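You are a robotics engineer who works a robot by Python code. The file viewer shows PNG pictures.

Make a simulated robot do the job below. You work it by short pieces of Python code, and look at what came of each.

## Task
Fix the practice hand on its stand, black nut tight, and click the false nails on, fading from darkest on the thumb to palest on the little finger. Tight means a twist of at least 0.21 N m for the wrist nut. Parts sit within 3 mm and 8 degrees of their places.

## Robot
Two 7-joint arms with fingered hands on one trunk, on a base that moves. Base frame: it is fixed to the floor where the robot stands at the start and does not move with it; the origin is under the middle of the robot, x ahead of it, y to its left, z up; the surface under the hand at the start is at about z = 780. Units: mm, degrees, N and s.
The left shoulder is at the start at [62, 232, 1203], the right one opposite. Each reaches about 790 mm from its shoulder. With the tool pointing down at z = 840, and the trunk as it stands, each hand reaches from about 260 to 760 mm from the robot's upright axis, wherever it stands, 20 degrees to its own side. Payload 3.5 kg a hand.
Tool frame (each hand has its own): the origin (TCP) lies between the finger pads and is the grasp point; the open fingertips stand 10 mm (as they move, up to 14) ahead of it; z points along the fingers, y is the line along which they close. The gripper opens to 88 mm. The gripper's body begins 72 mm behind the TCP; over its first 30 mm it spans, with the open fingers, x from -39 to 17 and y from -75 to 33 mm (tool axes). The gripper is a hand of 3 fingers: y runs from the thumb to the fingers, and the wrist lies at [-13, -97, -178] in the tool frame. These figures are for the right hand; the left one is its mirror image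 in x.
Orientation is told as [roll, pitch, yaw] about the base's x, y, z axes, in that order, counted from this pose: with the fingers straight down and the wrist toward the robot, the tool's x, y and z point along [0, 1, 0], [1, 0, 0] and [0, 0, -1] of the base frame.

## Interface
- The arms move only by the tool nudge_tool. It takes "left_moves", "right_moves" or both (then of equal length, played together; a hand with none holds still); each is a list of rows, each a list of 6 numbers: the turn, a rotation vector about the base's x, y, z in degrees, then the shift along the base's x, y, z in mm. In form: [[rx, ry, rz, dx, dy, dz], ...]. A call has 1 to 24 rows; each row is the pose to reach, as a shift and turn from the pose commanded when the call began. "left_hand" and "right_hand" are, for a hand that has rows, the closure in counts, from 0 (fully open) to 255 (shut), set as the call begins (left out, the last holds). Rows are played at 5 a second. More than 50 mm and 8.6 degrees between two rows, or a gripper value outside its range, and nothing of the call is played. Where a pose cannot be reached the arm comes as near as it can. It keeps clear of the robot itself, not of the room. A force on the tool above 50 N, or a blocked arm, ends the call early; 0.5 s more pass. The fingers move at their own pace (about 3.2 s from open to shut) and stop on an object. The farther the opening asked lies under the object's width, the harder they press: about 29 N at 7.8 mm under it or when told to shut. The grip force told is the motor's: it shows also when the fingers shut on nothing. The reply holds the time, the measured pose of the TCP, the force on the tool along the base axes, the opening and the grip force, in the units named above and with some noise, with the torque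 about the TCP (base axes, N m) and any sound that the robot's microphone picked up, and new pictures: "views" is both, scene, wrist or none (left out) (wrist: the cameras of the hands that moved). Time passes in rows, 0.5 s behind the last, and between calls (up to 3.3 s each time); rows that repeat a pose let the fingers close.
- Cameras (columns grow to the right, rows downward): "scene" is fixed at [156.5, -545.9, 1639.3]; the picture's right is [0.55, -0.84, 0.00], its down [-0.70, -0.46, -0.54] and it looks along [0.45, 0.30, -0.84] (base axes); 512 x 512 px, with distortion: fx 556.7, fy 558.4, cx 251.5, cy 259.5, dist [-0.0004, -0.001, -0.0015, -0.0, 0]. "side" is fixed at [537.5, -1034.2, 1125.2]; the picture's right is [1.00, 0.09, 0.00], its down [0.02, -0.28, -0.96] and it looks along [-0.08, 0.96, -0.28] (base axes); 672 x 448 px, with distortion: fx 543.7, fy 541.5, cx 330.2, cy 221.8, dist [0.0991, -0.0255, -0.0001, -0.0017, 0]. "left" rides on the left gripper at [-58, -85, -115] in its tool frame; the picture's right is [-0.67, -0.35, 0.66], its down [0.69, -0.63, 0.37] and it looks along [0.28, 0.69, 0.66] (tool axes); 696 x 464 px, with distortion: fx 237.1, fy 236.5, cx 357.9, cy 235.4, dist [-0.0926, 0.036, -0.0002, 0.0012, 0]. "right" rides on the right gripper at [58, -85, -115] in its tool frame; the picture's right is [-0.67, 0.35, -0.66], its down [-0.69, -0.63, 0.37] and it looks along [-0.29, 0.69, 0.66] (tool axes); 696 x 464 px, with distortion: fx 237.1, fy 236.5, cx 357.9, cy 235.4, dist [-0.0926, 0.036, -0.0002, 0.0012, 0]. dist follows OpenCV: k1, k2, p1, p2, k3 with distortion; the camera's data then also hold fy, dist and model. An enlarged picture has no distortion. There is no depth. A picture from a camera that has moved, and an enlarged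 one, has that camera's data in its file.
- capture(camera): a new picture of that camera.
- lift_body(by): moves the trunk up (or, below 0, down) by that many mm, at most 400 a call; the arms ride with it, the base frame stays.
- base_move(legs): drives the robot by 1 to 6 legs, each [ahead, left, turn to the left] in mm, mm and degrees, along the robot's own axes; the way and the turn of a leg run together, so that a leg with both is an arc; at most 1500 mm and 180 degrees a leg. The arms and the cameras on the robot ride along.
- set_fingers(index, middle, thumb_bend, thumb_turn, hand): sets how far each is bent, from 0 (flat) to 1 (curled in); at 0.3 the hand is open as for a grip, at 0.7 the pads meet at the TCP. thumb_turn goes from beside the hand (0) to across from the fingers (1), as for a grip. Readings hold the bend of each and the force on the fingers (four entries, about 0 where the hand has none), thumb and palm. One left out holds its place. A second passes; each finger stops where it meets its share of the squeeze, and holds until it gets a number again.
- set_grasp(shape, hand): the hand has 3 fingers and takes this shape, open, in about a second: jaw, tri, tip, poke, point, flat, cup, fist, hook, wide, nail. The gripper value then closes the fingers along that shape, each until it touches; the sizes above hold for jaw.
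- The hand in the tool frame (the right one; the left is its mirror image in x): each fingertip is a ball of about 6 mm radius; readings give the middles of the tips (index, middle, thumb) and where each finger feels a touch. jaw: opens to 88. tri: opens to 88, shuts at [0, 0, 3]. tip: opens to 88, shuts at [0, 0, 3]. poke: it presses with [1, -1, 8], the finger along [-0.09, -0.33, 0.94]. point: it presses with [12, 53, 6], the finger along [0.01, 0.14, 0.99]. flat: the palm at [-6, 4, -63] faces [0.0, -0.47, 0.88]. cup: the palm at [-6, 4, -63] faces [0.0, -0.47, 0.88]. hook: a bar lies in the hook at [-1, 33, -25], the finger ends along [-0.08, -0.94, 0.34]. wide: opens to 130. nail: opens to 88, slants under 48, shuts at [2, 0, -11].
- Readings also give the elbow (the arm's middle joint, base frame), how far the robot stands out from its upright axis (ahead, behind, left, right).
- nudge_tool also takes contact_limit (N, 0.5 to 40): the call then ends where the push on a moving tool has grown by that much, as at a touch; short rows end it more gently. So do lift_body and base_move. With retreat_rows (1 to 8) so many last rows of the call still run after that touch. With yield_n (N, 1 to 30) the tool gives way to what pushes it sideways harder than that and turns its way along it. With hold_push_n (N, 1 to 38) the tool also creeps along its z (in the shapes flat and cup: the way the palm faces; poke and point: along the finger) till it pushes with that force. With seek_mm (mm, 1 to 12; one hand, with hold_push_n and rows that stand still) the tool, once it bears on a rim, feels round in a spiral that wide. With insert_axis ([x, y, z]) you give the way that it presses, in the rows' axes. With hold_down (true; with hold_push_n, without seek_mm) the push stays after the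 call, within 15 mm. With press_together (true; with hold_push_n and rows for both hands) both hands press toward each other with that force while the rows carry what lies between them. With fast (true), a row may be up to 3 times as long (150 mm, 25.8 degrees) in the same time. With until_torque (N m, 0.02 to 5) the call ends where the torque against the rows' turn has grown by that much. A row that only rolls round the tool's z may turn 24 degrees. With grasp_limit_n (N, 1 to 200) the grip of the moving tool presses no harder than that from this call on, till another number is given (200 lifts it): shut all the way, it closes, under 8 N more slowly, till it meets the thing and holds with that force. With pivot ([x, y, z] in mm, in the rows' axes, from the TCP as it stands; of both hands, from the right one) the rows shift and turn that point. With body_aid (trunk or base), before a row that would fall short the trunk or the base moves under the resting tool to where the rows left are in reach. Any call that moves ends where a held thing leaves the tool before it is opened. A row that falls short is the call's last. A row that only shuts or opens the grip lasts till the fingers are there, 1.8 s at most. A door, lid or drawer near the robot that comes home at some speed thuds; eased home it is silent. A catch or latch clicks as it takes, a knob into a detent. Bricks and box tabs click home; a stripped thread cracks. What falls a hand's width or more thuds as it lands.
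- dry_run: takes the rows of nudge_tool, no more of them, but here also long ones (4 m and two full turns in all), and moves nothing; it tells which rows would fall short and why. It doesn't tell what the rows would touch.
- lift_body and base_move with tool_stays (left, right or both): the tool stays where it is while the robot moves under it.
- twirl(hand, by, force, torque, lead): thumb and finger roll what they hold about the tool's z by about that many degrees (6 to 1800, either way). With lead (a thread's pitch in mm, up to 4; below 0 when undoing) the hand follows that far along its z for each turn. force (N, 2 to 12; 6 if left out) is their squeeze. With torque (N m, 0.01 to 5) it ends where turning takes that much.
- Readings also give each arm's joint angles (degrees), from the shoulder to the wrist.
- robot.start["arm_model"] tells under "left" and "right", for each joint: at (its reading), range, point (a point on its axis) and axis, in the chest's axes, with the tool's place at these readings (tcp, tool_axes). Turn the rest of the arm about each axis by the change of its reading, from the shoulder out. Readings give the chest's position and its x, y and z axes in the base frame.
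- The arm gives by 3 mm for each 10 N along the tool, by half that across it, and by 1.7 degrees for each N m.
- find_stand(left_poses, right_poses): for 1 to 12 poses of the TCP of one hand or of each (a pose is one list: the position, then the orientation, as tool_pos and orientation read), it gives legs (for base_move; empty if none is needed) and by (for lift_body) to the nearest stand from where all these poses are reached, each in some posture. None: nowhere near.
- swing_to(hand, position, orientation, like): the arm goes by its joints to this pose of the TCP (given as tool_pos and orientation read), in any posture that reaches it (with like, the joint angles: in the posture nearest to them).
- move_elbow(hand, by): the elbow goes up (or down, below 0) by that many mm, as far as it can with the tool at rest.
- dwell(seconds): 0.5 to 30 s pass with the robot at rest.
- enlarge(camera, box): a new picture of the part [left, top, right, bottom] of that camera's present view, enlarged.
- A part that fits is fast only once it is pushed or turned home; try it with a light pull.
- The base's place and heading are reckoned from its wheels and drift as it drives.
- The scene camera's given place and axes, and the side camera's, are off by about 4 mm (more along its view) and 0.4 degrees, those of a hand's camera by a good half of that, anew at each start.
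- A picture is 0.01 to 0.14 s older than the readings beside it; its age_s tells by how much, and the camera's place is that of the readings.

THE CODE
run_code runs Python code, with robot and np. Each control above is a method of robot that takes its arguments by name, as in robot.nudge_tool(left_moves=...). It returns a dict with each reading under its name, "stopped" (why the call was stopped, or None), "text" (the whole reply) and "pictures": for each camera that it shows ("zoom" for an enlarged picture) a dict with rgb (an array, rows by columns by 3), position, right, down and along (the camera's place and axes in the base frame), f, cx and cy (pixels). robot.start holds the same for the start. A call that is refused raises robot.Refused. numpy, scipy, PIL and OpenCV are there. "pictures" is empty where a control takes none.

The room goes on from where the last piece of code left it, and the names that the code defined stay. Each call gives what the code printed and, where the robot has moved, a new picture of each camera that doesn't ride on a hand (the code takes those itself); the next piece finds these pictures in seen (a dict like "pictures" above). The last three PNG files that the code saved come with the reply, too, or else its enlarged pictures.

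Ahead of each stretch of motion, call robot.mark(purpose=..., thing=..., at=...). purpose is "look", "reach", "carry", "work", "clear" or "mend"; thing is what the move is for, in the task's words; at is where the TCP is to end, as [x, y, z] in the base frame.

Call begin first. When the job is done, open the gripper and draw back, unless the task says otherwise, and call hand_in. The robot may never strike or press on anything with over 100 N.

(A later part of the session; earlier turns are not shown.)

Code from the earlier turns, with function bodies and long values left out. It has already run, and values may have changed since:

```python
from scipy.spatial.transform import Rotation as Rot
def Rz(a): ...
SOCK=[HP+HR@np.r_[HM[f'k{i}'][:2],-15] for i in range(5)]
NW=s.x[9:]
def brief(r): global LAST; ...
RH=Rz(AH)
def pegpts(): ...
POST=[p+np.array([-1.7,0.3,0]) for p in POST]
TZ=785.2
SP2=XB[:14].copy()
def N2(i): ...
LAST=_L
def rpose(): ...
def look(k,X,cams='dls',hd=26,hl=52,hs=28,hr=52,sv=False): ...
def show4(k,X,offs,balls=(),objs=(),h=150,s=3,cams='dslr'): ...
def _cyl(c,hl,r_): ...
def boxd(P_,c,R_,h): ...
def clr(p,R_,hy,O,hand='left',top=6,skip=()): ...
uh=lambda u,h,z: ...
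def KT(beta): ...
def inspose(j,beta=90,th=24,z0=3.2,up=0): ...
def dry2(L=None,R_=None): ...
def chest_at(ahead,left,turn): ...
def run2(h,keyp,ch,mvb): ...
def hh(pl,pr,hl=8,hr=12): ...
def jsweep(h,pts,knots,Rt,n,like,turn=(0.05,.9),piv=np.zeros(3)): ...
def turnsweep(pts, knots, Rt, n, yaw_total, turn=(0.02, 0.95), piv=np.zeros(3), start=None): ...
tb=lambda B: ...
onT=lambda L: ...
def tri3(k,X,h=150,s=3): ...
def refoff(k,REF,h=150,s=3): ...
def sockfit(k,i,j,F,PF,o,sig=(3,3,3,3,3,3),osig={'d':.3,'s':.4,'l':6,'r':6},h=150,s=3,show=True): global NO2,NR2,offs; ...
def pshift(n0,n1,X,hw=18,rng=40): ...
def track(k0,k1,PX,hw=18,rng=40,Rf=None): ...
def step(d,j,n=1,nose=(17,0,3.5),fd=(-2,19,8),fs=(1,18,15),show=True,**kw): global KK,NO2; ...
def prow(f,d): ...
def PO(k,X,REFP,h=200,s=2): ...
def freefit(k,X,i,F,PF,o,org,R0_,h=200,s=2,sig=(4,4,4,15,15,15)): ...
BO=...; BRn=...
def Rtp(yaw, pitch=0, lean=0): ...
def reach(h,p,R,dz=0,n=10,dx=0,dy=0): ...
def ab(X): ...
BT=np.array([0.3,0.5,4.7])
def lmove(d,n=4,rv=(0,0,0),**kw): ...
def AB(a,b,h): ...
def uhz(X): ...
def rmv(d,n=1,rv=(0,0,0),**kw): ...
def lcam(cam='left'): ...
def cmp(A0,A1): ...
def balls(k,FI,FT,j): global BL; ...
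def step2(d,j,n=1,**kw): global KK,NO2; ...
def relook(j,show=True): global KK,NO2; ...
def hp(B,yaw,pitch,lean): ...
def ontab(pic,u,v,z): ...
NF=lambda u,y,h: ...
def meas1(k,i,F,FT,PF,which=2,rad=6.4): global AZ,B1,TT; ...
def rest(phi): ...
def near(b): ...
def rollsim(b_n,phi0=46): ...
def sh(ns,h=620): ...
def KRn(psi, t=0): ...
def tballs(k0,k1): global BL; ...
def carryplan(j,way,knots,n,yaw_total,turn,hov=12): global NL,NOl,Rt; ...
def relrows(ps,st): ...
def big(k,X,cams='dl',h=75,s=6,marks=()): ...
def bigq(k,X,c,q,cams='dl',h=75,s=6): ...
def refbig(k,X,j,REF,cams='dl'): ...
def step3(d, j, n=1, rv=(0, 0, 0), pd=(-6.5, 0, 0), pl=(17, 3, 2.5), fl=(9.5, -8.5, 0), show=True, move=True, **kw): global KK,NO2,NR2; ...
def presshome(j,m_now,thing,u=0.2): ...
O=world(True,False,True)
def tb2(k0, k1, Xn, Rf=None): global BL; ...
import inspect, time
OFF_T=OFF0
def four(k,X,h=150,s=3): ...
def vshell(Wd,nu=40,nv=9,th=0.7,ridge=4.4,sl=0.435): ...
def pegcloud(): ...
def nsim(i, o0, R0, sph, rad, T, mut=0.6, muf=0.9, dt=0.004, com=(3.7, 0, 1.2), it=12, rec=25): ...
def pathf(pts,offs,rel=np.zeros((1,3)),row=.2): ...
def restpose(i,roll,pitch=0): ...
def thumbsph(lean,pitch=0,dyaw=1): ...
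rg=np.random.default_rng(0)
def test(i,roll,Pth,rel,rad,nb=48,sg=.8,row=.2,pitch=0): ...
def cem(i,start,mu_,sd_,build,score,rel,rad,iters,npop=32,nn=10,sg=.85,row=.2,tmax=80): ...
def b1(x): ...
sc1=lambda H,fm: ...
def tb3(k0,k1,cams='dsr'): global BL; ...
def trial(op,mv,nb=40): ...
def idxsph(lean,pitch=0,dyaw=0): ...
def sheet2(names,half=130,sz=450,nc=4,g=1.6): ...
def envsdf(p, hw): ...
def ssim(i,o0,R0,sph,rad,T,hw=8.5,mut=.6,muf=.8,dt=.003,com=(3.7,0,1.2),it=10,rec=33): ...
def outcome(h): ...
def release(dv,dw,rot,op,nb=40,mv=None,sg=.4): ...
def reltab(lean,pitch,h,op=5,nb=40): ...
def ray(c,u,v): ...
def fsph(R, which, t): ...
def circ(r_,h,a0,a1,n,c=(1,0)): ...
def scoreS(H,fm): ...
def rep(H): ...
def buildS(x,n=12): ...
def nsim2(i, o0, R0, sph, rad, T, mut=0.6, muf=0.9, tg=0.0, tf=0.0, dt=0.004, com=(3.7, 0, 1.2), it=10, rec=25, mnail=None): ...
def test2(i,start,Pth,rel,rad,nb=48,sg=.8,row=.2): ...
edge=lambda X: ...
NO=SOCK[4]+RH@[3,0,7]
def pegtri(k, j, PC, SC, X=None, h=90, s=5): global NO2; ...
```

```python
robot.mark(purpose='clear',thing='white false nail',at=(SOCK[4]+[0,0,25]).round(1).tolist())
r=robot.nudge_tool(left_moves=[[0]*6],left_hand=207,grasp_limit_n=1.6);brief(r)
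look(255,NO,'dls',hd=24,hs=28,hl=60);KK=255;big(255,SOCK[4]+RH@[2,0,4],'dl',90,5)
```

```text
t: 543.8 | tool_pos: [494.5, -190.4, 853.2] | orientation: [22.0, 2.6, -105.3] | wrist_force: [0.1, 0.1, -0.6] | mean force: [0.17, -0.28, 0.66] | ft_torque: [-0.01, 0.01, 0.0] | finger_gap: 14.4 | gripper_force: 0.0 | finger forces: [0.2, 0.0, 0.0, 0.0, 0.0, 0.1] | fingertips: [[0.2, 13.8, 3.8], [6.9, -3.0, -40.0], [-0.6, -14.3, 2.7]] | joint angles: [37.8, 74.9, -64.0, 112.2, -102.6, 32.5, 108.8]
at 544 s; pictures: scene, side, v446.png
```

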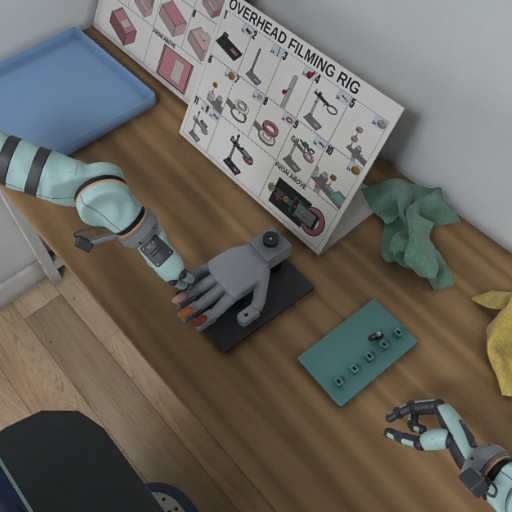

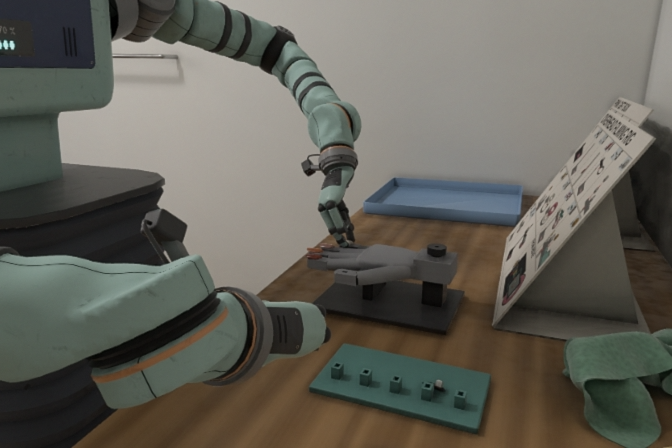

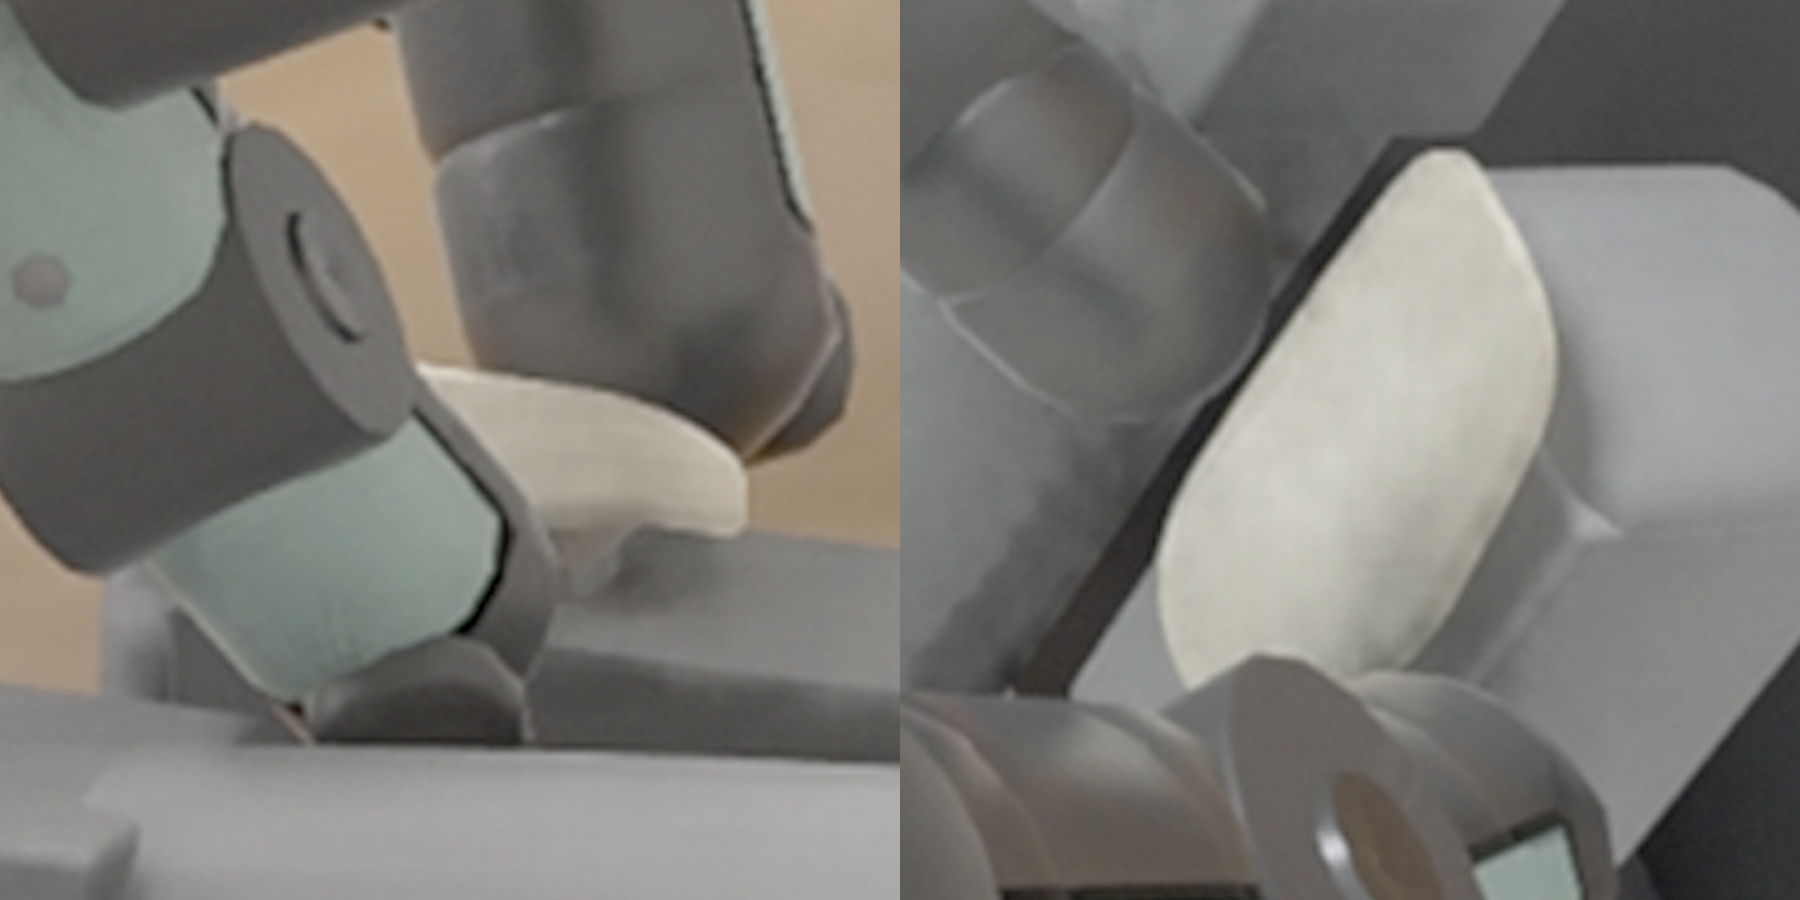

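```python
robot.mark(purpose='reach',thing='white false nail',at=(SOCK[4]+[0,0,25]).round(1).tolist())
r=presshome(4,np.array([-.3,0,4.8]),'white false nail')
look(256,NO,'dls',hd=24,hs=28,hl=60);KK=256;big(256,SOCK[4]+RH@[2,0,4],'dl',110,4)
```

```text
t: 545.5 | tool_pos: [494.1, -190.4, 871.2] | orientation: [0.0, -0.5, -108.2] | wrist_force: [0.4, 0.2, 0.5] | ft_torque: [0.0, -0.02, 0.01] | finger_gap: 15.0 | gripper_force: 0.0 | finger forces: [0.0, 0.0, 0.1, 0.0, 0.0, 0.0] | fingertips: [[0.2, 13.8, 3.8], [6.7, -3.8, -39.7], [-0.9, -14.6, 3.0]] | joint angles: [47.4, 69.6, -65.0, 98.0, -82.6, 60.3, 90.4]
t: 549.2 | tool_pos: [496.1, -190.3, 857.8] | orientation: [0.1, -0.4, -108.1] | wrist_force: [-0.6, -0.6, 3.6] | ft_torque: [-0.02, 0.04, -0.03] | finger_gap: 0.1 | gripper_force: 5.7 | finger forces: [0.0, 0.0, 0.0, 0.1, 0.0, 0.0] | fingertips: [[-2.0, 1.2, 3.6], [6.9, -3.3, -45.7], [1.1, -6.6, 3.2]] | joint angles: [46.7, 68.2, -65.5, 96.0, -82.7, 59.7, 89.2] | heard: snap
at 549 s; pictures: scene, side, v447.png
```

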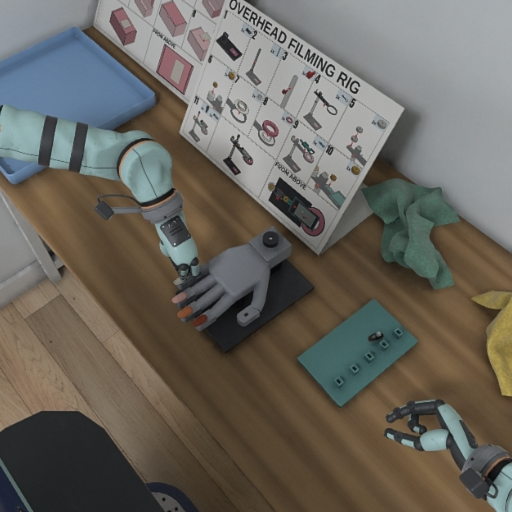

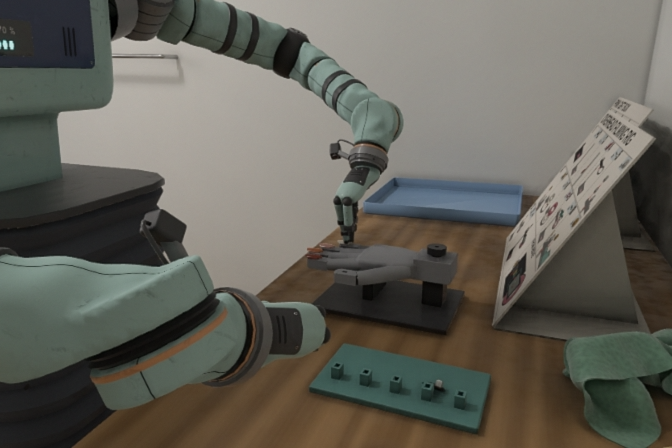

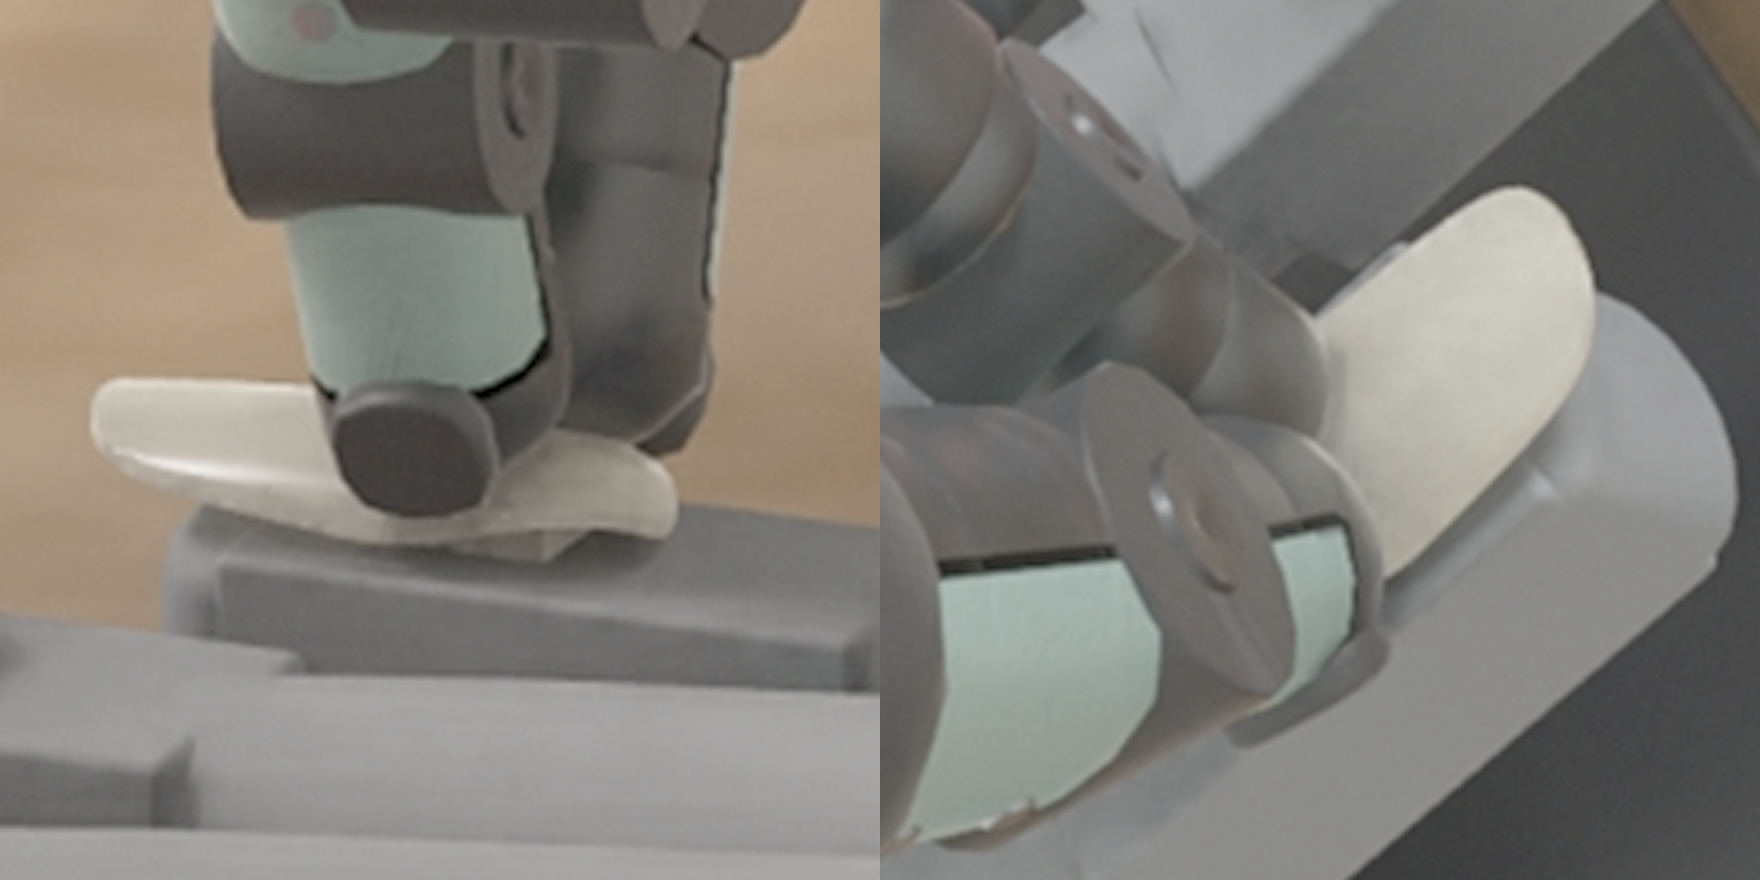

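```python
O['white']=[SOCK[4]+RH@[6,0,3],RH,np.array([14,7,2.])]
OFF0=dict(OFF_T);NO=BO+BRn@[4,0,0];NO[2]=790
look(257,NO,'dlsr');offs={f'{c}257_n':np.array(OFF0[c],float) for c in 'dslr'}
print(BO,Rot.from_matrix(BRn).as_euler('xyz',degrees=True),POST,O['tray'],SP2,NW)
show4(257,NO,offs,(),[BO+N2(2)@BRn.T,BO+pegpts()@BRn.T],150,3,cams='dslr');four(257,NO,110,4)
```

```text
[ 609.61 -500.14  789.18] [-158.11   -1.05  146.97] [array([ 498.84, -483.99,  798.61]), array([ 531.25, -494.42,  798.61]), array([ 563.66, -504.85,  798.61]), array([ 596.08, -515.28,  798.61]), array([ 628.49, -525.71,  798.61])] (array([ 570.4 , -483.91,  781.6 ]), array([[-0.31,  0.95,  0.  ],
       [-0.95, -0.31, -0.  ],
       [-0.  ,  0.  ,  1.  ]]), [52, 82, 3.6]) [-8.8  18.45  2.1   2.19  2.84  1.26  4.16  0.72  5.01  1.99  0.73  1.11 -0.06  0.13] [14.33 12.3  15.74 13.5  13.65]
at 549 s; pictures: v448.png, v449.png
```

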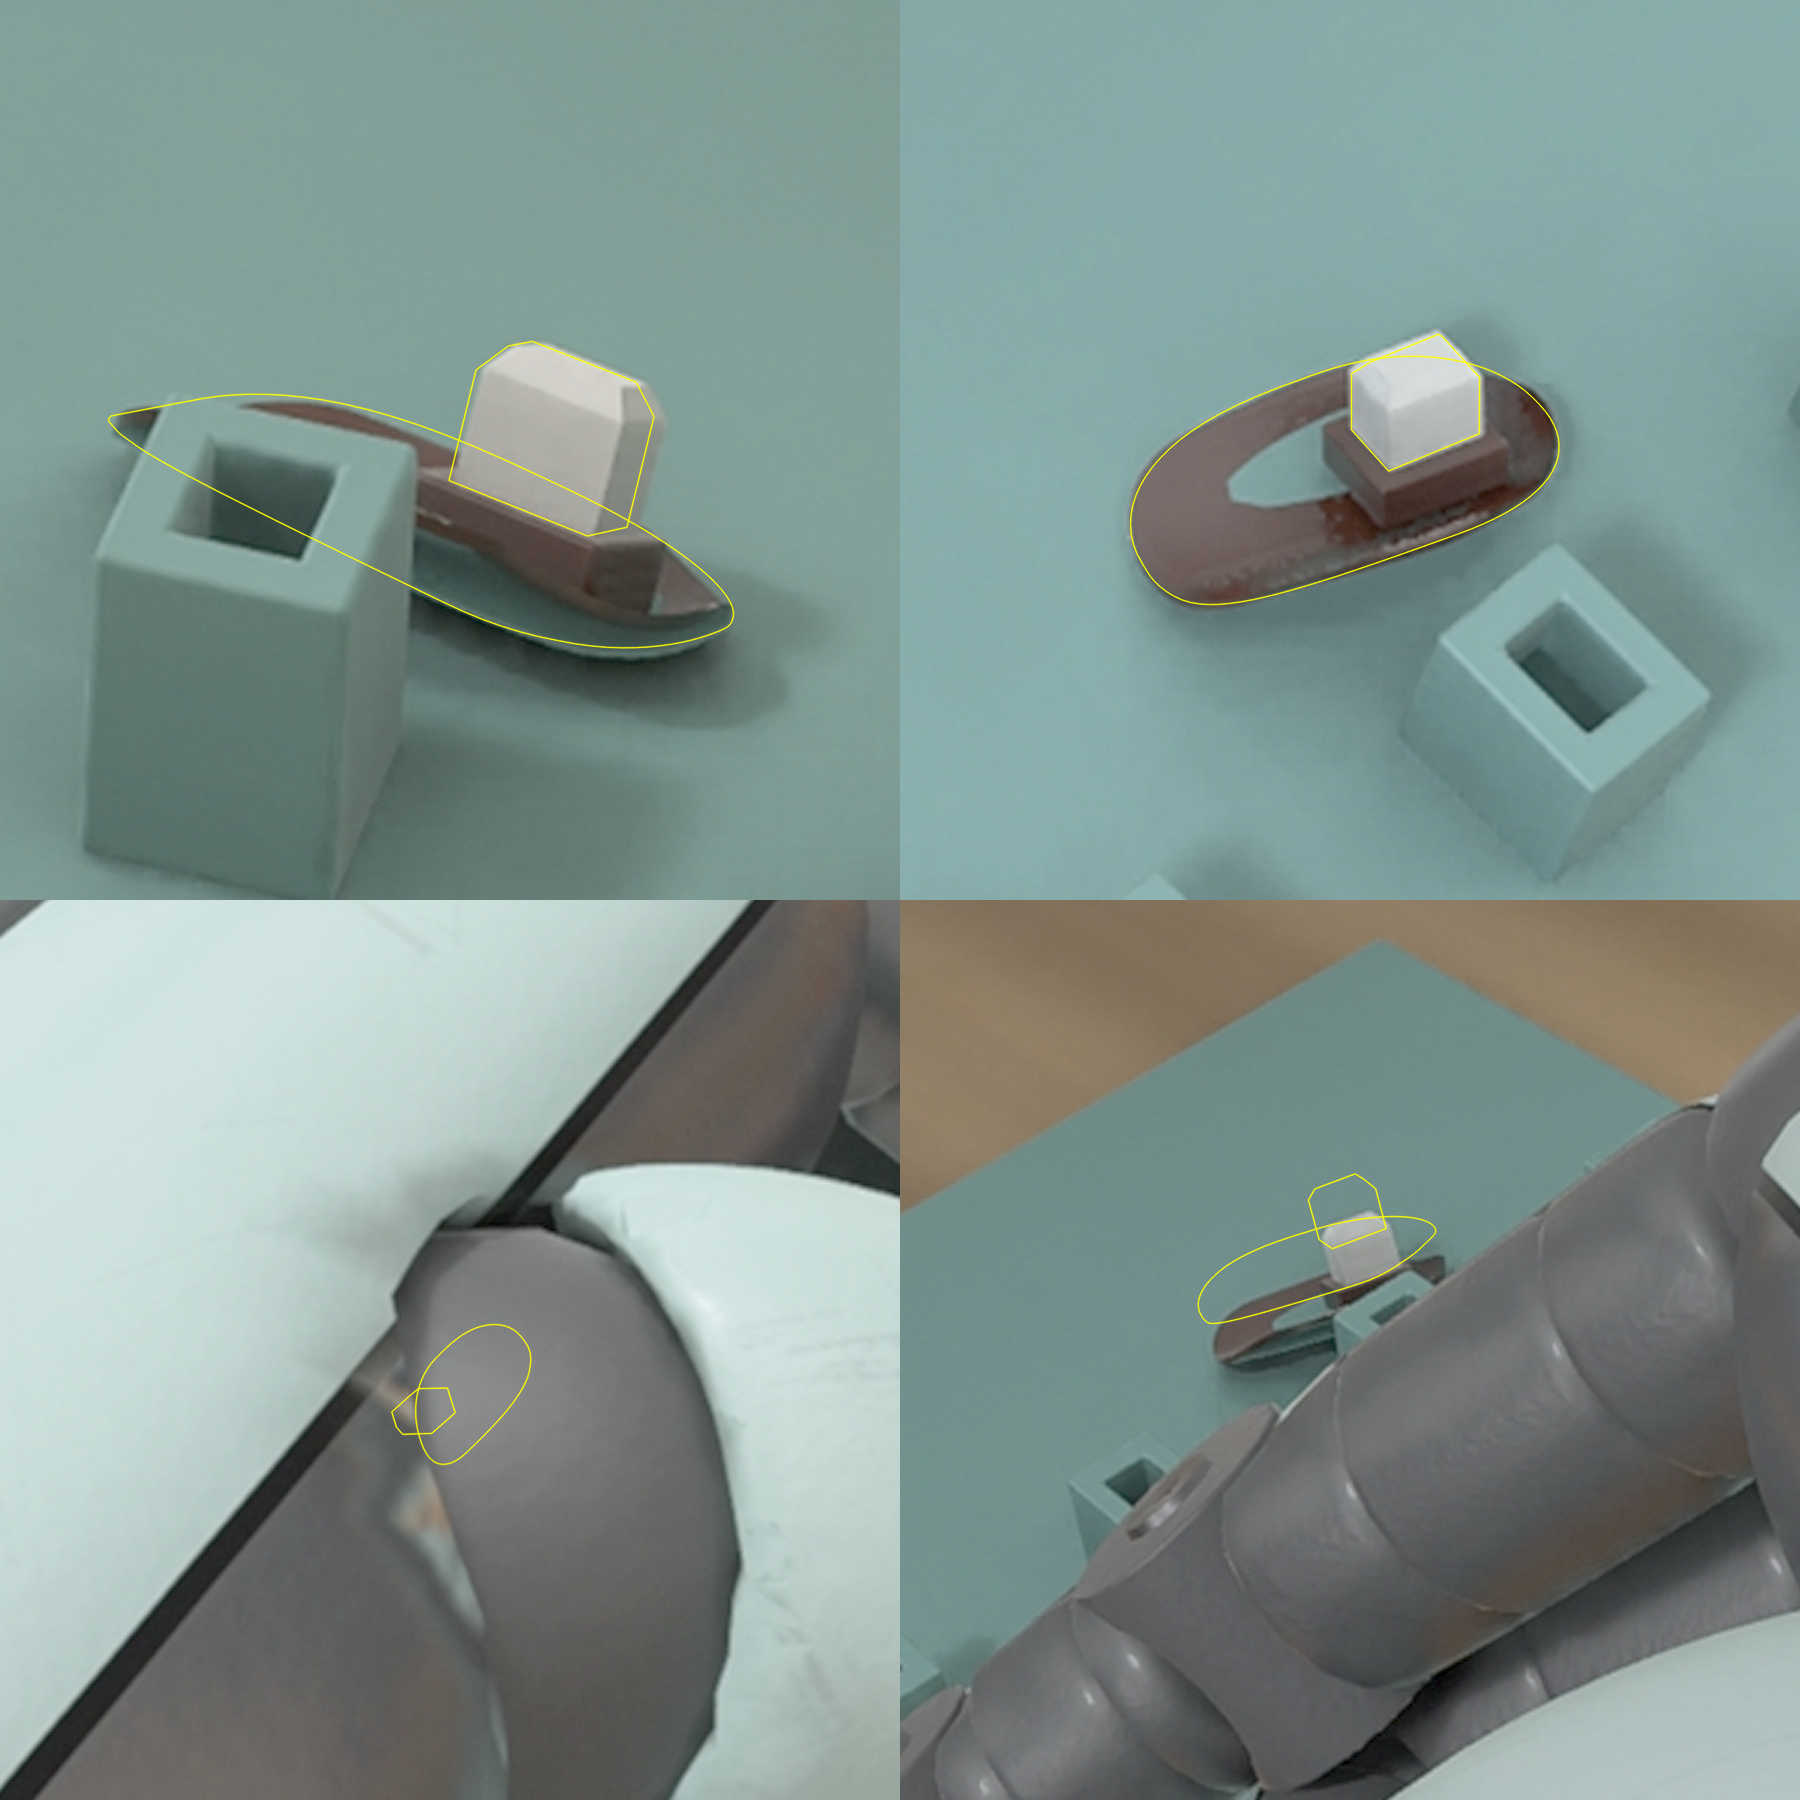

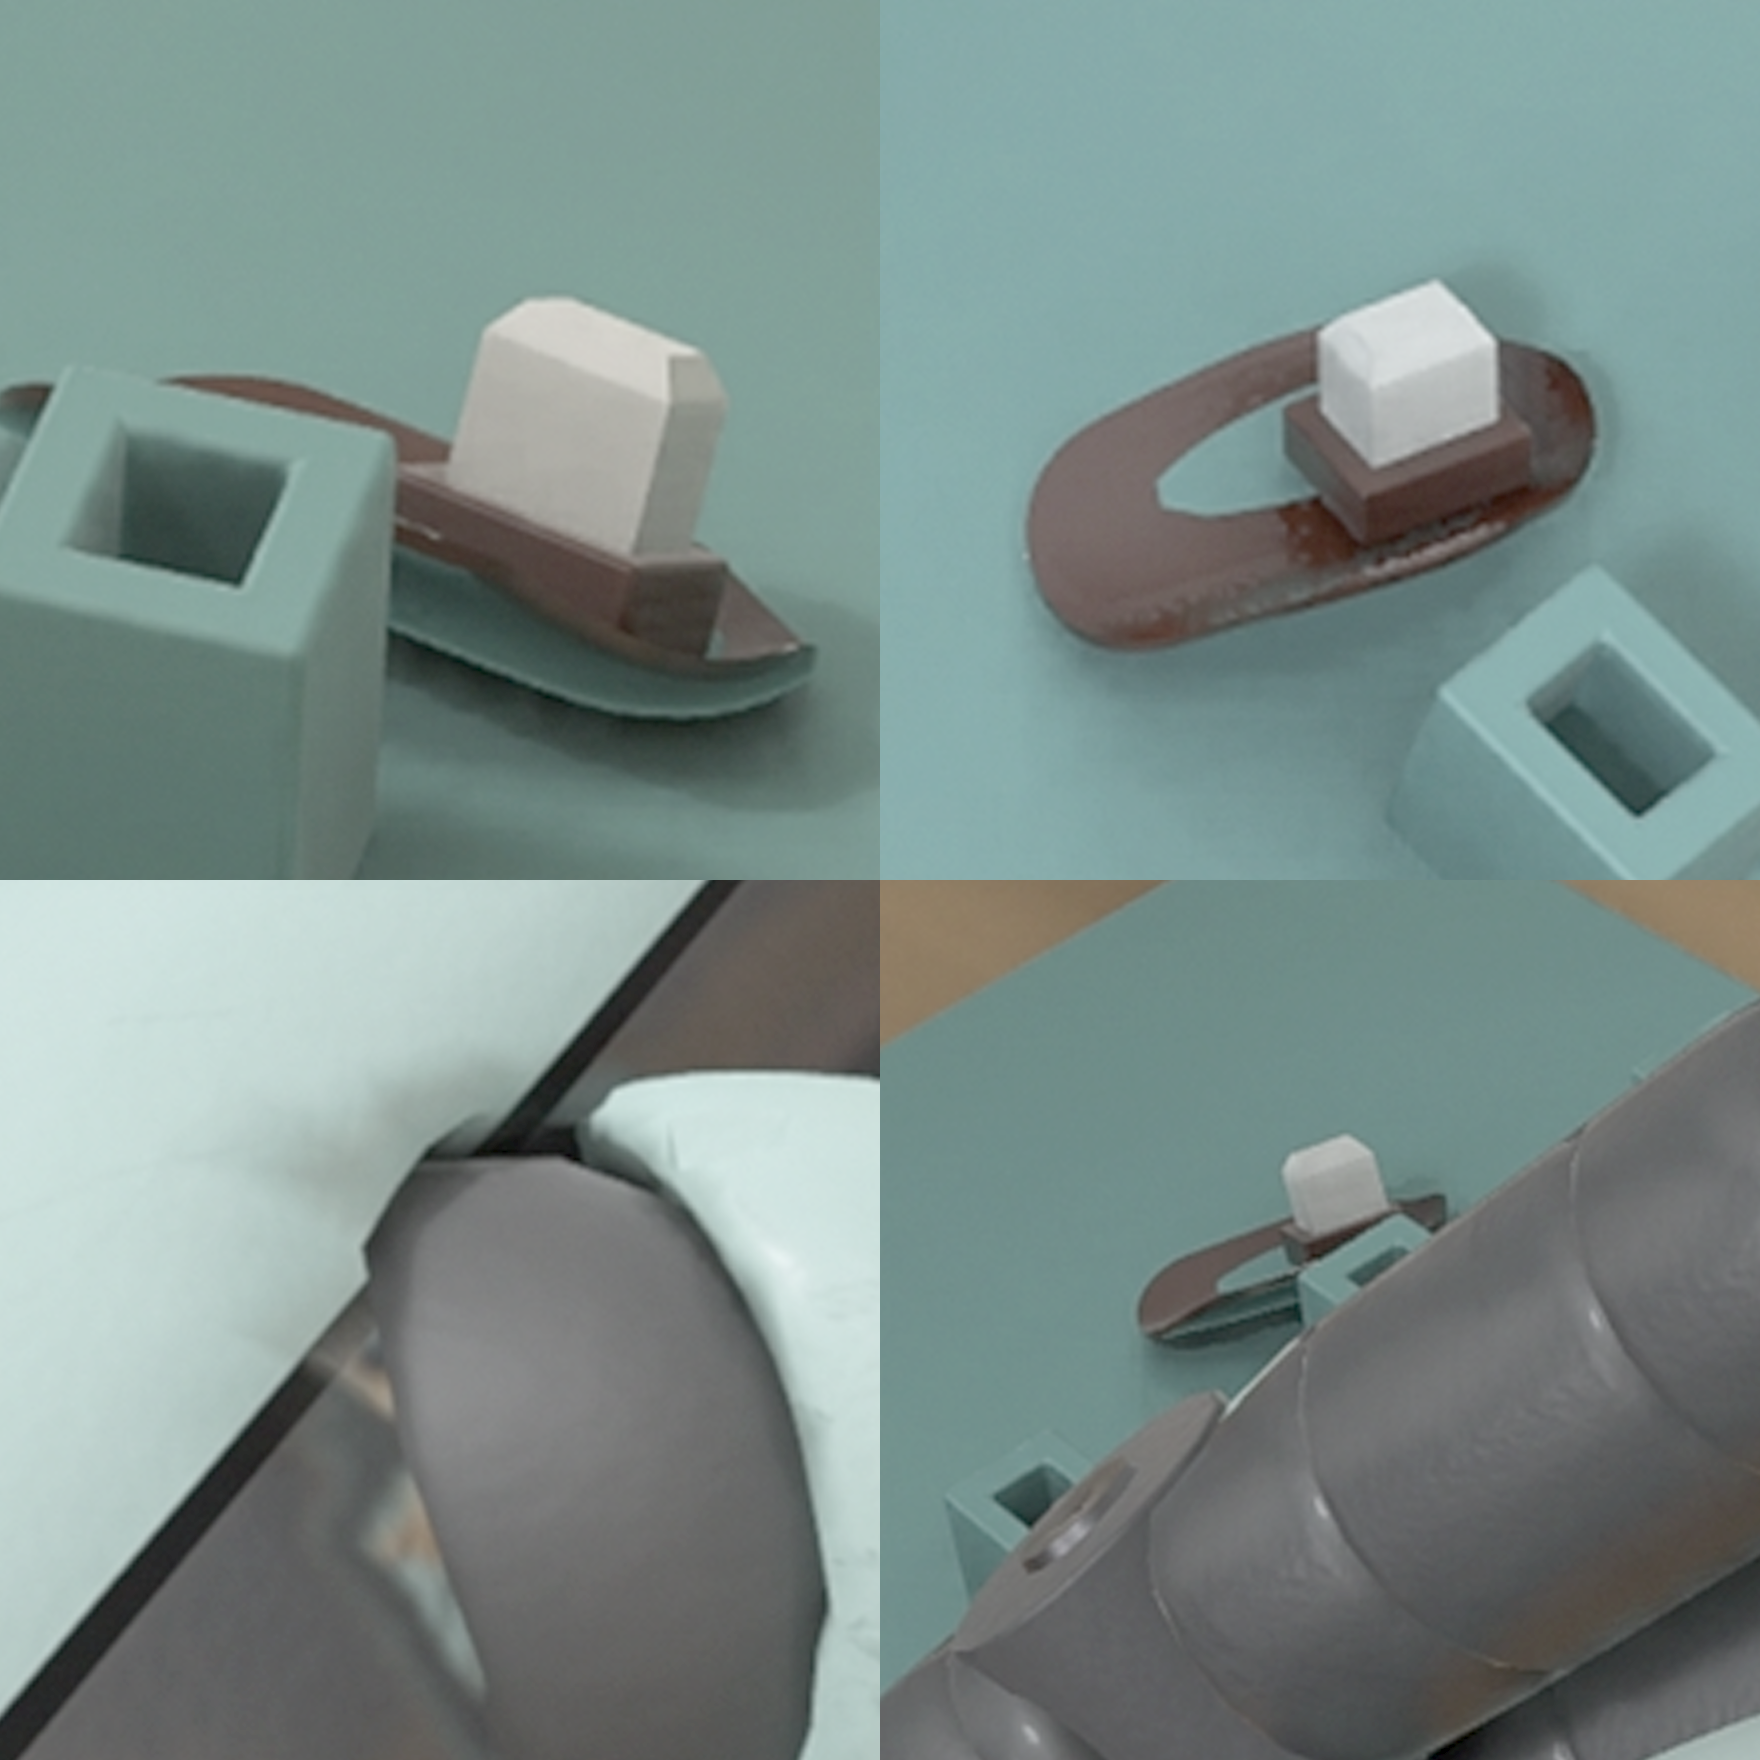

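```python
NO2,NR2=BO.copy(),BRn.copy();AZ=147.;TT=TZ
c_,R_,hs_=O['post3'];print(hs_,((c_+np.array([[a,b,1] for a in(1,-1) for b in(1,-1)])*hs_@R_.T)-NF(0,0,0))@Rz(AZ))
for yw in (-122,-112,-104,-95):
  for ln in (-50,-40):
    Rk=Rtp(yw,-2.4,ln);o=[]
    for q in ((0,-11,13),(0,-36,17),(22,-36,9.5),(3,-18,8.5)):
        pk=NF(*q)-Rk@BT;o.append(clr(pk,Rk,17,O,top=1,skip=('tray','brown','post3'))[0])
    pk=NF(0,-11,13)-Rk@BT;print(yw,ln,o,[a.split(' el')[0] for a in reach('left',pk,Rk,n=1)],hh([(pk,Rk)],[rpose()],17))
def cem2(i,start,mu_,sd_,build,score,rel,rad,iters,npop=28,nn=10,sg=.85,row=.2,tmax=70,pen=None,mlo=.5):
    t0=time.time()
    for k in range(iters):
        X=mu_+sd_*rg.normal(size=(npop,len(mu_)));X[0]=mu_;PP=[build(x) for x in X];Ps=np.array(PP).transpose(1,0,2)
        e0=rg.normal(0,sg,(nn//2,3));e0=np.r_[e0,-e0];e1=rg.normal(0,.6,(nn,3));Pb=np.repeat(Ps,nn,1)+np.tile(e0,(npop,1))+np.linspace(0,1,len(Ps))[:,None,None]*np.tile(e1,(npop,1));B=npop*nn
        U=lambda a,b:np.tile(rg.permutation(np.linspace(a,b,nn)),npop)
        H,fm=nsim2(i,np.tile(start[0],(B,1)),np.tile(start[1],(B,1,1)),pathf(Pb,0,rel,row),rad,row*len(Ps)+.1,mut=U(mlo,1.3),muf=U(.8,1.5),mnail=U(.4,1.1),tg=U(0,7),tf=U(0,4),it=10)
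        sc=score(H,fm).reshape(npop,nn).mean(1)-(np.array([pen(q) for q in PP]) if pen else 0);el=np.argsort(-sc)[:7];print(k,sc[0].round(2),sc.mean().round(2),sc[el].mean().round(2),round(time.time()-t0))
        mu_=X[el].mean(0);sd_=.65*sd_+.35*X[el].std(0)+.03
        if time.time()-t0>tmax: break
    return mu_,sd_
Rk=Rtp(-104,-2.4,-50);Rl=Rz(-AZ)@Rk;rel,rad=fsph(Rl,'i',25);relI=np.r_[rel,np.array([[3,4.3,3],[-3,4.3,3],[0,5,1.3]])@Rl.T];radI=rad+[1.2]*3
PA=np.array([[0,y,h] for y,h in ((5,18),(4.5,13.3),(0.5,14),(-4,15.5),(-9,15.5),(-14,14),(-19,15),(-23,20))],float)
def rep2(H):
    az=H[-1,:,5];ro=H[-1,:,3]
    for n,m in (('side+',abs(ro-50)<15),('up',abs(ro)<10),('side-',abs(ro+50)<15),('flip',abs(ro)>100)):
        if m.any(): print(' ',n,m.mean().round(2),'az',np.percentile(az[m],[0,25,50,75,100]).round(),'pos',H[-1,m,:2].mean(0).round(1),H[-1,m,:2].std(0).round(1),'roll',np.median(ro[m]).round())
H,fm,of,pr=test2(2,restpose(2,-156.5),PA,relI,radI,nb=64);rep2(H);print(np.percentile(fm,[50,90,100]));print(np.median(H[1::2],1).round(0))
```

```text
[6.35, 5, 6.7] [[-3.38 24.89 13.41]
 [ 6.27 27.5  13.41]
 [-0.06 12.63 13.41]
 [ 9.59 15.25 13.41]]
-122 -50 [(-5.4, 'cam', 'f0'), (-13.2, 'cam', 'phand'), (-16.6, 'cam', 'phand'), (-7.1, 'cam', 'f0')] ['q[50, 14, -51, 45, -79, 32, 38] mg37'] [124]
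-122 -40 [(-4.7, 'cam', 'f0'), (-9.4, 'cam', 'phand'), (-16.0, 'cam', 'phand'), (-7.6, 'cam', 'f0')] ['q[57, 13, -57, 39, -80, 40, 46] mg36'] [125]
-112 -50 [(1.5, 'cam', 'f0'), (-6.9, 'cam', 'f0'), (-8.0, 'cam', 'f0'), (-3.7, 'cam', 'f0')] ['q[51, 18, -62, 54, -92, 14, 74] mg41'] [116]
-112 -40 [(3.1, 'cam', 'f0'), (-6.3, 'cam', 'f0'), (-7.4, 'cam', 'f0'), (-4.4, 'cam', 'f0')] ['q[56, 17, -64, 49, -90, 25, 76] mg40'] [117]
-104 -50 [(10.0, 'inail', 'post4'), (-3.4, 'cam', 'f0'), (-6.4, 'cam', 'f0'), (6.8, 'tnail', 'table')] ['q[43, 12, -46, 57, -138, 21, 102] mg26'] [109]
-104 -40 [(10.5, 'inail', 'post4'), (1.3, 'cam', 'f0'), (-5.2, 'cam', 'f0'), (6.3, 'tnail', 'table')] ['q[53, 16, -61, 54, -120, 23, 107] mg39'] [111]
-95 -50 [(8.1, 'inail', 'post4'), (15.3, 'tnail', 'table'), (7.8, 'tnail', 'table'), (6.8, 'tnail', 'table')] ['q[34, -3, -19, 58, -163, 30, 93] mg1'] [104]
-95 -40 [(8.4, 'inail', 'post4'), (14.8, 'tnail', 'table'), (7.3, 'tnail', 'table'), (6.3, 'tnail', 'table')] ['q[47, 11, -48, 56, -152, 30, 125] mg12'] [106]
  up 0.03 az [17. 17. 18. 18. 18.] pos [  4.5 -19.7] [0.1 0. ] roll 0.0
  side- 0.08 az [1. 1. 2. 4. 6.] pos [  0.7 -15.9] [0.3 1.1] roll -43.0
  flip 0.86 az [-8.  2.  5.  9. 24.] pos [-0.5 -4.4] [1.  5.6] roll 157.0
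[0.86 1.07 1.37]
[[   0.    0.    4. -156.    0.   -0.]
 [  -0.   -2.    5. -147.   -1.    1.]
 [  -0.   -4.    6. -134.   -2.   -0.]
 [  -0.   -8.    7. -122.   -3.   -0.]
 [  -0.  -10.    7. -111.   -4.    7.]
 [  -0.  -13.    7. -101.   -4.    8.]
 [  -0.   -5.    4.   62.   -0.    5.]
 [  -0.   -4.    4.  157.   -0.    5.]
 [  -0.   -4.    4.  157.   -0.    5.]]
at 549 s; pictures: none, as the robot has not moved
```

```python
Rk=Rtp(-95,-2.4,-42);Rl=Rz(-AZ)@Rk;rel,rad=fsph(Rl,'i',25);relI=np.r_[rel,np.array([[3,4.3,3],[-3,4.3,3],[0,5,1.3]])@Rl.T];radI=rad+[1.2]*3
def buildF(x):
    n=7;return np.c_[np.linspace(x[0],x[1],n+2),np.r_[x[2]+.5,x[2:2+n],x[1+n]-1],np.r_[x[2+n]+5,np.maximum(x[2+n:2+2*n],8),x[1+2*n]+5]]
def penF(Q):
    Q=np.r_[Q,(Q[1:]+Q[:-1])/2];S=(Q[:,None]+relI).reshape(-1,3);d=boxd(NF(0,0,0)+S@Rz(AZ).T,*O['post3'])-np.tile(radI,len(Q));return max(0,1.3-d.min())*.5
def scoreF(H,fm):
    ro=H[-1,:,3];az=H[-1,:,5];best=np.where(H[:,:,3]<0,H[:,:,3],-180).max(0)
    return (abs(ro)<10)*1.3+(abs(ro+48)<15)*1.+(abs(ro-48)<15)*.7+.3*np.clip((best+156)/75,0,1)-.25*np.clip(fm-.3,0,2)-.004*np.abs(az-10)*(abs(ro)<100)
muF=np.array([0,0, 5,0.5,-4,-9,-14,-19,-24, 13,14.5,16.5,17.5,17,16.5,18.]);sdF=np.array([1.5,1.5,.8]+[1.3]*6+[1.]+[1.3]*6)
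print(penF(buildF(muF)))
muF,sdF=cem2(2,restpose(2,-156.5),muF,sdF,buildF,scoreF,relI,radI,9,pen=penF,tmax=65,mlo=.65);print(muF,sdF)
```

```text
0.6910091314007577
0 -0.37 -0.58 -0.08 10
1 0.06 -0.32 0.15 21
2 0.32 0.03 0.41 31
3 0.98 0.19 0.61 40
4 0.52 0.27 0.51 50
5 0.33 0.32 0.6 60
6 0.53 0.36 0.55 69
[  1.23   0.21   2.66   2.83  -5.33  -8.74 -13.98 -18.36 -24.45  14.76  14.1   15.33  16.62  16.65  15.99  16.98] [1.23 1.34 0.65 0.81 1.23 1.28 0.88 1.   1.01 0.81 0.67 0.7  0.66 0.59 0.81 1.07]
at 549 s; pictures: none, as the robot has not moved
```

```python
H,fm,of,pr=test2(2,restpose(2,-156.5),buildF(muF),relI,radI,nb=200);rep2(H);ok=abs(H[-1,:,3])<70
for nm,v in zip(['du','dy','dh','mut','muf','mn','tg','tf'],np.c_[of,pr].T):
    o_=np.argsort(v);print(nm,[(v[a].mean().round(1),ok[a].mean().round(2)) for a in np.array_split(o_,4)])
def buildG(x):
    n=7;return np.c_[np.linspace(x[0],x[1],n+2),np.r_[x[2]+1,x[2:2+n],x[1+n]-1],np.r_[x[2+n]+3,np.maximum(x[2+n:2+2*n],7.8),x[1+2*n]+5]]
muG=np.array([3,3, 15,11,6,0,-6,-12,-16, 7.8,9.5,12.5,15,16.5,17,17.]);sdG=np.array([1.5,1.5,.5]+[1.3]*6+[.5]+[1.2]*6)
muG,sdG=cem2(2,restpose(2,-156.5),muG,sdG,buildG,scoreF,relI,radI,5,tmax=50,mlo=.5);print(muG,sdG)
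H,fm,of,pr=test2(2,restpose(2,-156.5),buildG(muG),relI,radI,nb=100);rep2(H);print(np.percentile(fm,[50,90,100]))
```

```text
up 0.02 az [-2.  1.  9. 20. 23.] pos [  3.4 -23.4] [1.7 1.9] roll 0.0
  side- 0.46 az [-16.  -3.  -1.   1.   6.] pos [  0.3 -17.5] [0.5 2.2] roll -43.0
  flip 0.51 az [-2. -1. -0.  7. 73.] pos [-0.5 -0.6] [1.3 5.4] roll 157.0
du [(np.float64(-0.9), np.float64(0.48)), (np.float64(-0.2), np.float64(0.56)), (np.float64(0.3), np.float64(0.46)), (np.float64(1.1), np.float64(0.44))]
dy [(np.float64(-1.1), np.float64(0.62)), (np.float64(-0.4), np.float64(0.52)), (np.float64(0.2), np.float64(0.42)), (np.float64(0.9), np.float64(0.38))]
dh [(np.float64(-0.9), np.float64(0.8)), (np.float64(-0.2), np.float64(0.92)), (np.float64(0.3), np.float64(0.22)), (np.float64(1.0), np.float64(0.0))]
mut [(np.float64(0.7), np.float64(0.38)), (np.float64(0.9), np.float64(0.58)), (np.float64(1.0), np.float64(0.48)), (np.float64(1.2), np.float64(0.5))]
muf [(np.float64(1.0), np.float64(0.44)), (np.float64(1.2), np.float64(0.5)), (np.float64(1.4), np.float64(0.64)), (np.float64(1.5), np.float64(0.36))]
mn [(np.float64(0.5), np.float64(0.68)), (np.float64(0.7), np.float64(0.46)), (np.float64(0.8), np.float64(0.3)), (np.float64(1.0), np.float64(0.5))]
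tg [(np.float64(1.3), np.float64(0.5)), (np.float64(3.9), np.float64(0.46)), (np.float64(5.8), np.float64(0.5)), (np.float64(7.8), np.float64(0.48))]
tf [(np.float64(0.7), np.float64(0.46)), (np.float64(1.9), np.float64(0.48)), (np.float64(3.1), np.float64(0.54)), (np.float64(4.3), np.float64(0.46))]
0 0.76 0.6 0.83 8
1 0.89 0.81 0.96 16
2 1.04 0.73 1.02 24
3 0.87 0.79 0.89 32
4 0.88 0.92 1.02 39
[  2.13   3.04  15.56  11.34   5.95  -0.32  -6.24 -12.74 -14.18   6.7    6.66  11.99  14.91  16.67  16.76  16.65] [0.93 1.31 0.42 0.88 1.09 1.05 1.37 1.17 1.44 0.53 0.8  0.78 0.88 0.72 1.48 1.14]
  side- 0.91 az [-4.  1.  3.  4. 14.] pos [  1.2 -18.6] [0.7 1.2] roll -43.0
  flip 0.09 az [-4.  1.  3.  4.  8.] pos [ 0.2 -3.2] [0.2 1. ] roll -157.0
[0.12 0.16 0.19]
at 549 s; pictures: none, as the robot has not moved
```

```python
def penF(Q):
    Q=np.r_[Q,(Q[1:]+Q[:-1])/2];S=(Q[:,None]+relI).reshape(-1,3);d=boxd(NF(0,0,0)+S@Rz(AZ).T,*O['post3'])-np.tile(radI,len(Q));return max(0,.8-d.min())*.3
def scoreF(H,fm):
    ro=H[-1,:,3];az=H[-1,:,5];best=np.where(H[:,:,3]<0,H[:,:,3],-180).max(0)
    return (abs(ro)<10)*1.3+(abs(ro+48)<15)*1.+(abs(ro-48)<15)*.7+.2*np.clip((best+156)/75,0,1)-.25*np.clip(fm-.6,0,2)-.003*np.abs(az-10)*(abs(ro)<100)+.3*(abs(ro)>100)*np.clip(-H[-1,:,1]/10,0,1)
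muF=np.array([.5,.3, 4.2,1.5,-3.5,-8.7,-14,-19,-24.5, 13,13.2,14.4,15.6,15.8,15.2,16.2]);sdF=np.array([.7,.7,.5]+[1.]*6+[.7]*7)
muF,sdF=cem2(2,restpose(2,-156.5),muF,sdF,buildF,scoreF,relI,radI,9,npop=24,nn=14,pen=penF,tmax=70,mlo=.65,sg=.75);print(muF,sdF)
```

```text
0 0.51 0.59 0.92 11
1 0.71 0.57 0.73 22
2 0.74 0.66 0.83 33
3 0.88 0.82 0.93 43
4 0.94 0.79 0.93 54
5 0.96 0.88 1.02 64
6 1.09 0.9 1.09 74
[ -0.36  -0.25   3.17   3.22  -4.07  -7.79 -13.33 -17.73 -28.4   14.8   14.51  13.94  15.89  15.38  15.73  17.9 ] [0.66 0.48 0.49 0.7  1.   0.79 0.95 0.85 0.83 0.62 0.64 0.47 0.45 0.44 0.43 0.69]
at 549 s; pictures: none, as the robot has not moved
```

```python
muF,sdF=cem2(2,restpose(2,-156.5),muF,sdF*1.15,buildF,scoreF,relI,radI,9,npop=24,nn=14,pen=penF,tmax=55,mlo=.65,sg=.75);print(muF,sdF)
H,fm,of,pr=test2(2,restpose(2,-156.5),buildF(muF),relI,radI,nb=200);rep2(H);ok=abs(H[-1,:,3])<70;print(np.percentile(fm,[50,90,100]),penF(buildF(muF)))
for nm,v in zip(['du','dy','dh','mut','muf','mn','tg','tf'],np.c_[of,pr].T):
    o_=np.argsort(v);print(nm,[(float(v[a].mean().round(1)),float(ok[a].mean().round(2))) for a in np.array_split(o_,5)])
print(np.median(H[1::2][:,ok],1).round(0))
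```

```text
0 0.93 0.78 0.95 10
1 0.88 0.72 0.87 20
2 1.0 0.96 1.07 29
3 0.87 0.83 0.93 40
4 1.12 1.01 1.11 50
5 1.2 1.09 1.22 60
[ -0.47  -0.4    3.12   3.24  -4.26  -6.91 -13.93 -17.8  -30.24  14.76  13.82  14.24  15.02  15.08  15.5   17.57] [0.73 0.57 0.69 0.54 0.65 0.77 0.97 0.85 1.04 0.5  0.46 0.49 0.44 0.33 0.38 0.58]
  side+ 0.0 az [31. 31. 31. 31. 31.] pos [  6.  -34.5] [0. 0.] roll 42.0
  up 0.13 az [-8. 11. 14. 19. 25.] pos [  4.9 -24.3] [1.3 2.8] roll 0.0
  side- 0.72 az [-29.  -3.  -1.   1.  16.] pos [  0.8 -20. ] [0.6 3.2] roll -43.0
  flip 0.14 az [-8.  1.  4. 11. 48.] pos [-0.2 -9. ] [1.  9.5] roll 157.0
[0.58 0.82 1.13] 0.0
du [(-1.1, 0.85), (-0.4, 0.9), (0.0, 0.85), (0.5, 0.92), (1.2, 0.78)]
dy [(-1.1, 0.85), (-0.4, 0.9), (0.1, 0.78), (0.5, 0.9), (1.1, 0.88)]
dh [(-1.0, 0.65), (-0.3, 0.92), (0.1, 0.95), (0.4, 1.0), (1.1, 0.78)]
mut [(0.7, 0.78), (0.8, 0.8), (0.9, 0.92), (1.1, 0.9), (1.2, 0.9)]
muf [(0.9, 0.82), (1.1, 0.8), (1.2, 0.88), (1.3, 0.95), (1.5, 0.85)]
mn [(0.5, 0.85), (0.6, 0.9), (0.7, 0.85), (0.9, 0.82), (1.0, 0.88)]
tg [(0.9, 0.72), (2.6, 0.9), (4.5, 0.9), (6.5, 0.8), (8.2, 0.98)]
tf [(0.6, 0.8), (1.6, 0.9), (2.6, 0.85), (3.5, 0.85), (4.5, 0.9)]
[[   0.    0.    4. -156.    0.   -0.]
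 [   0.    0.    4. -157.   -0.   -0.]
 [  -0.   -5.    6. -133.   -5.    0.]
 [  -0.   -7.    7. -125.   -6.   -0.]
 [  -0.  -11.    7. -108.   -6.    2.]
 [  -0.  -13.    8.  -97.   -6.    4.]
 [   1.  -20.    6.  -43.    3.   -1.]
 [   1.  -21.    5.  -43.    3.   -1.]
 [   1.  -21.    5.  -43.    2.   -1.]
 [   1.  -21.    5.  -43.    2.   -1.]]
at 549 s; pictures: none, as the robot has not moved
```

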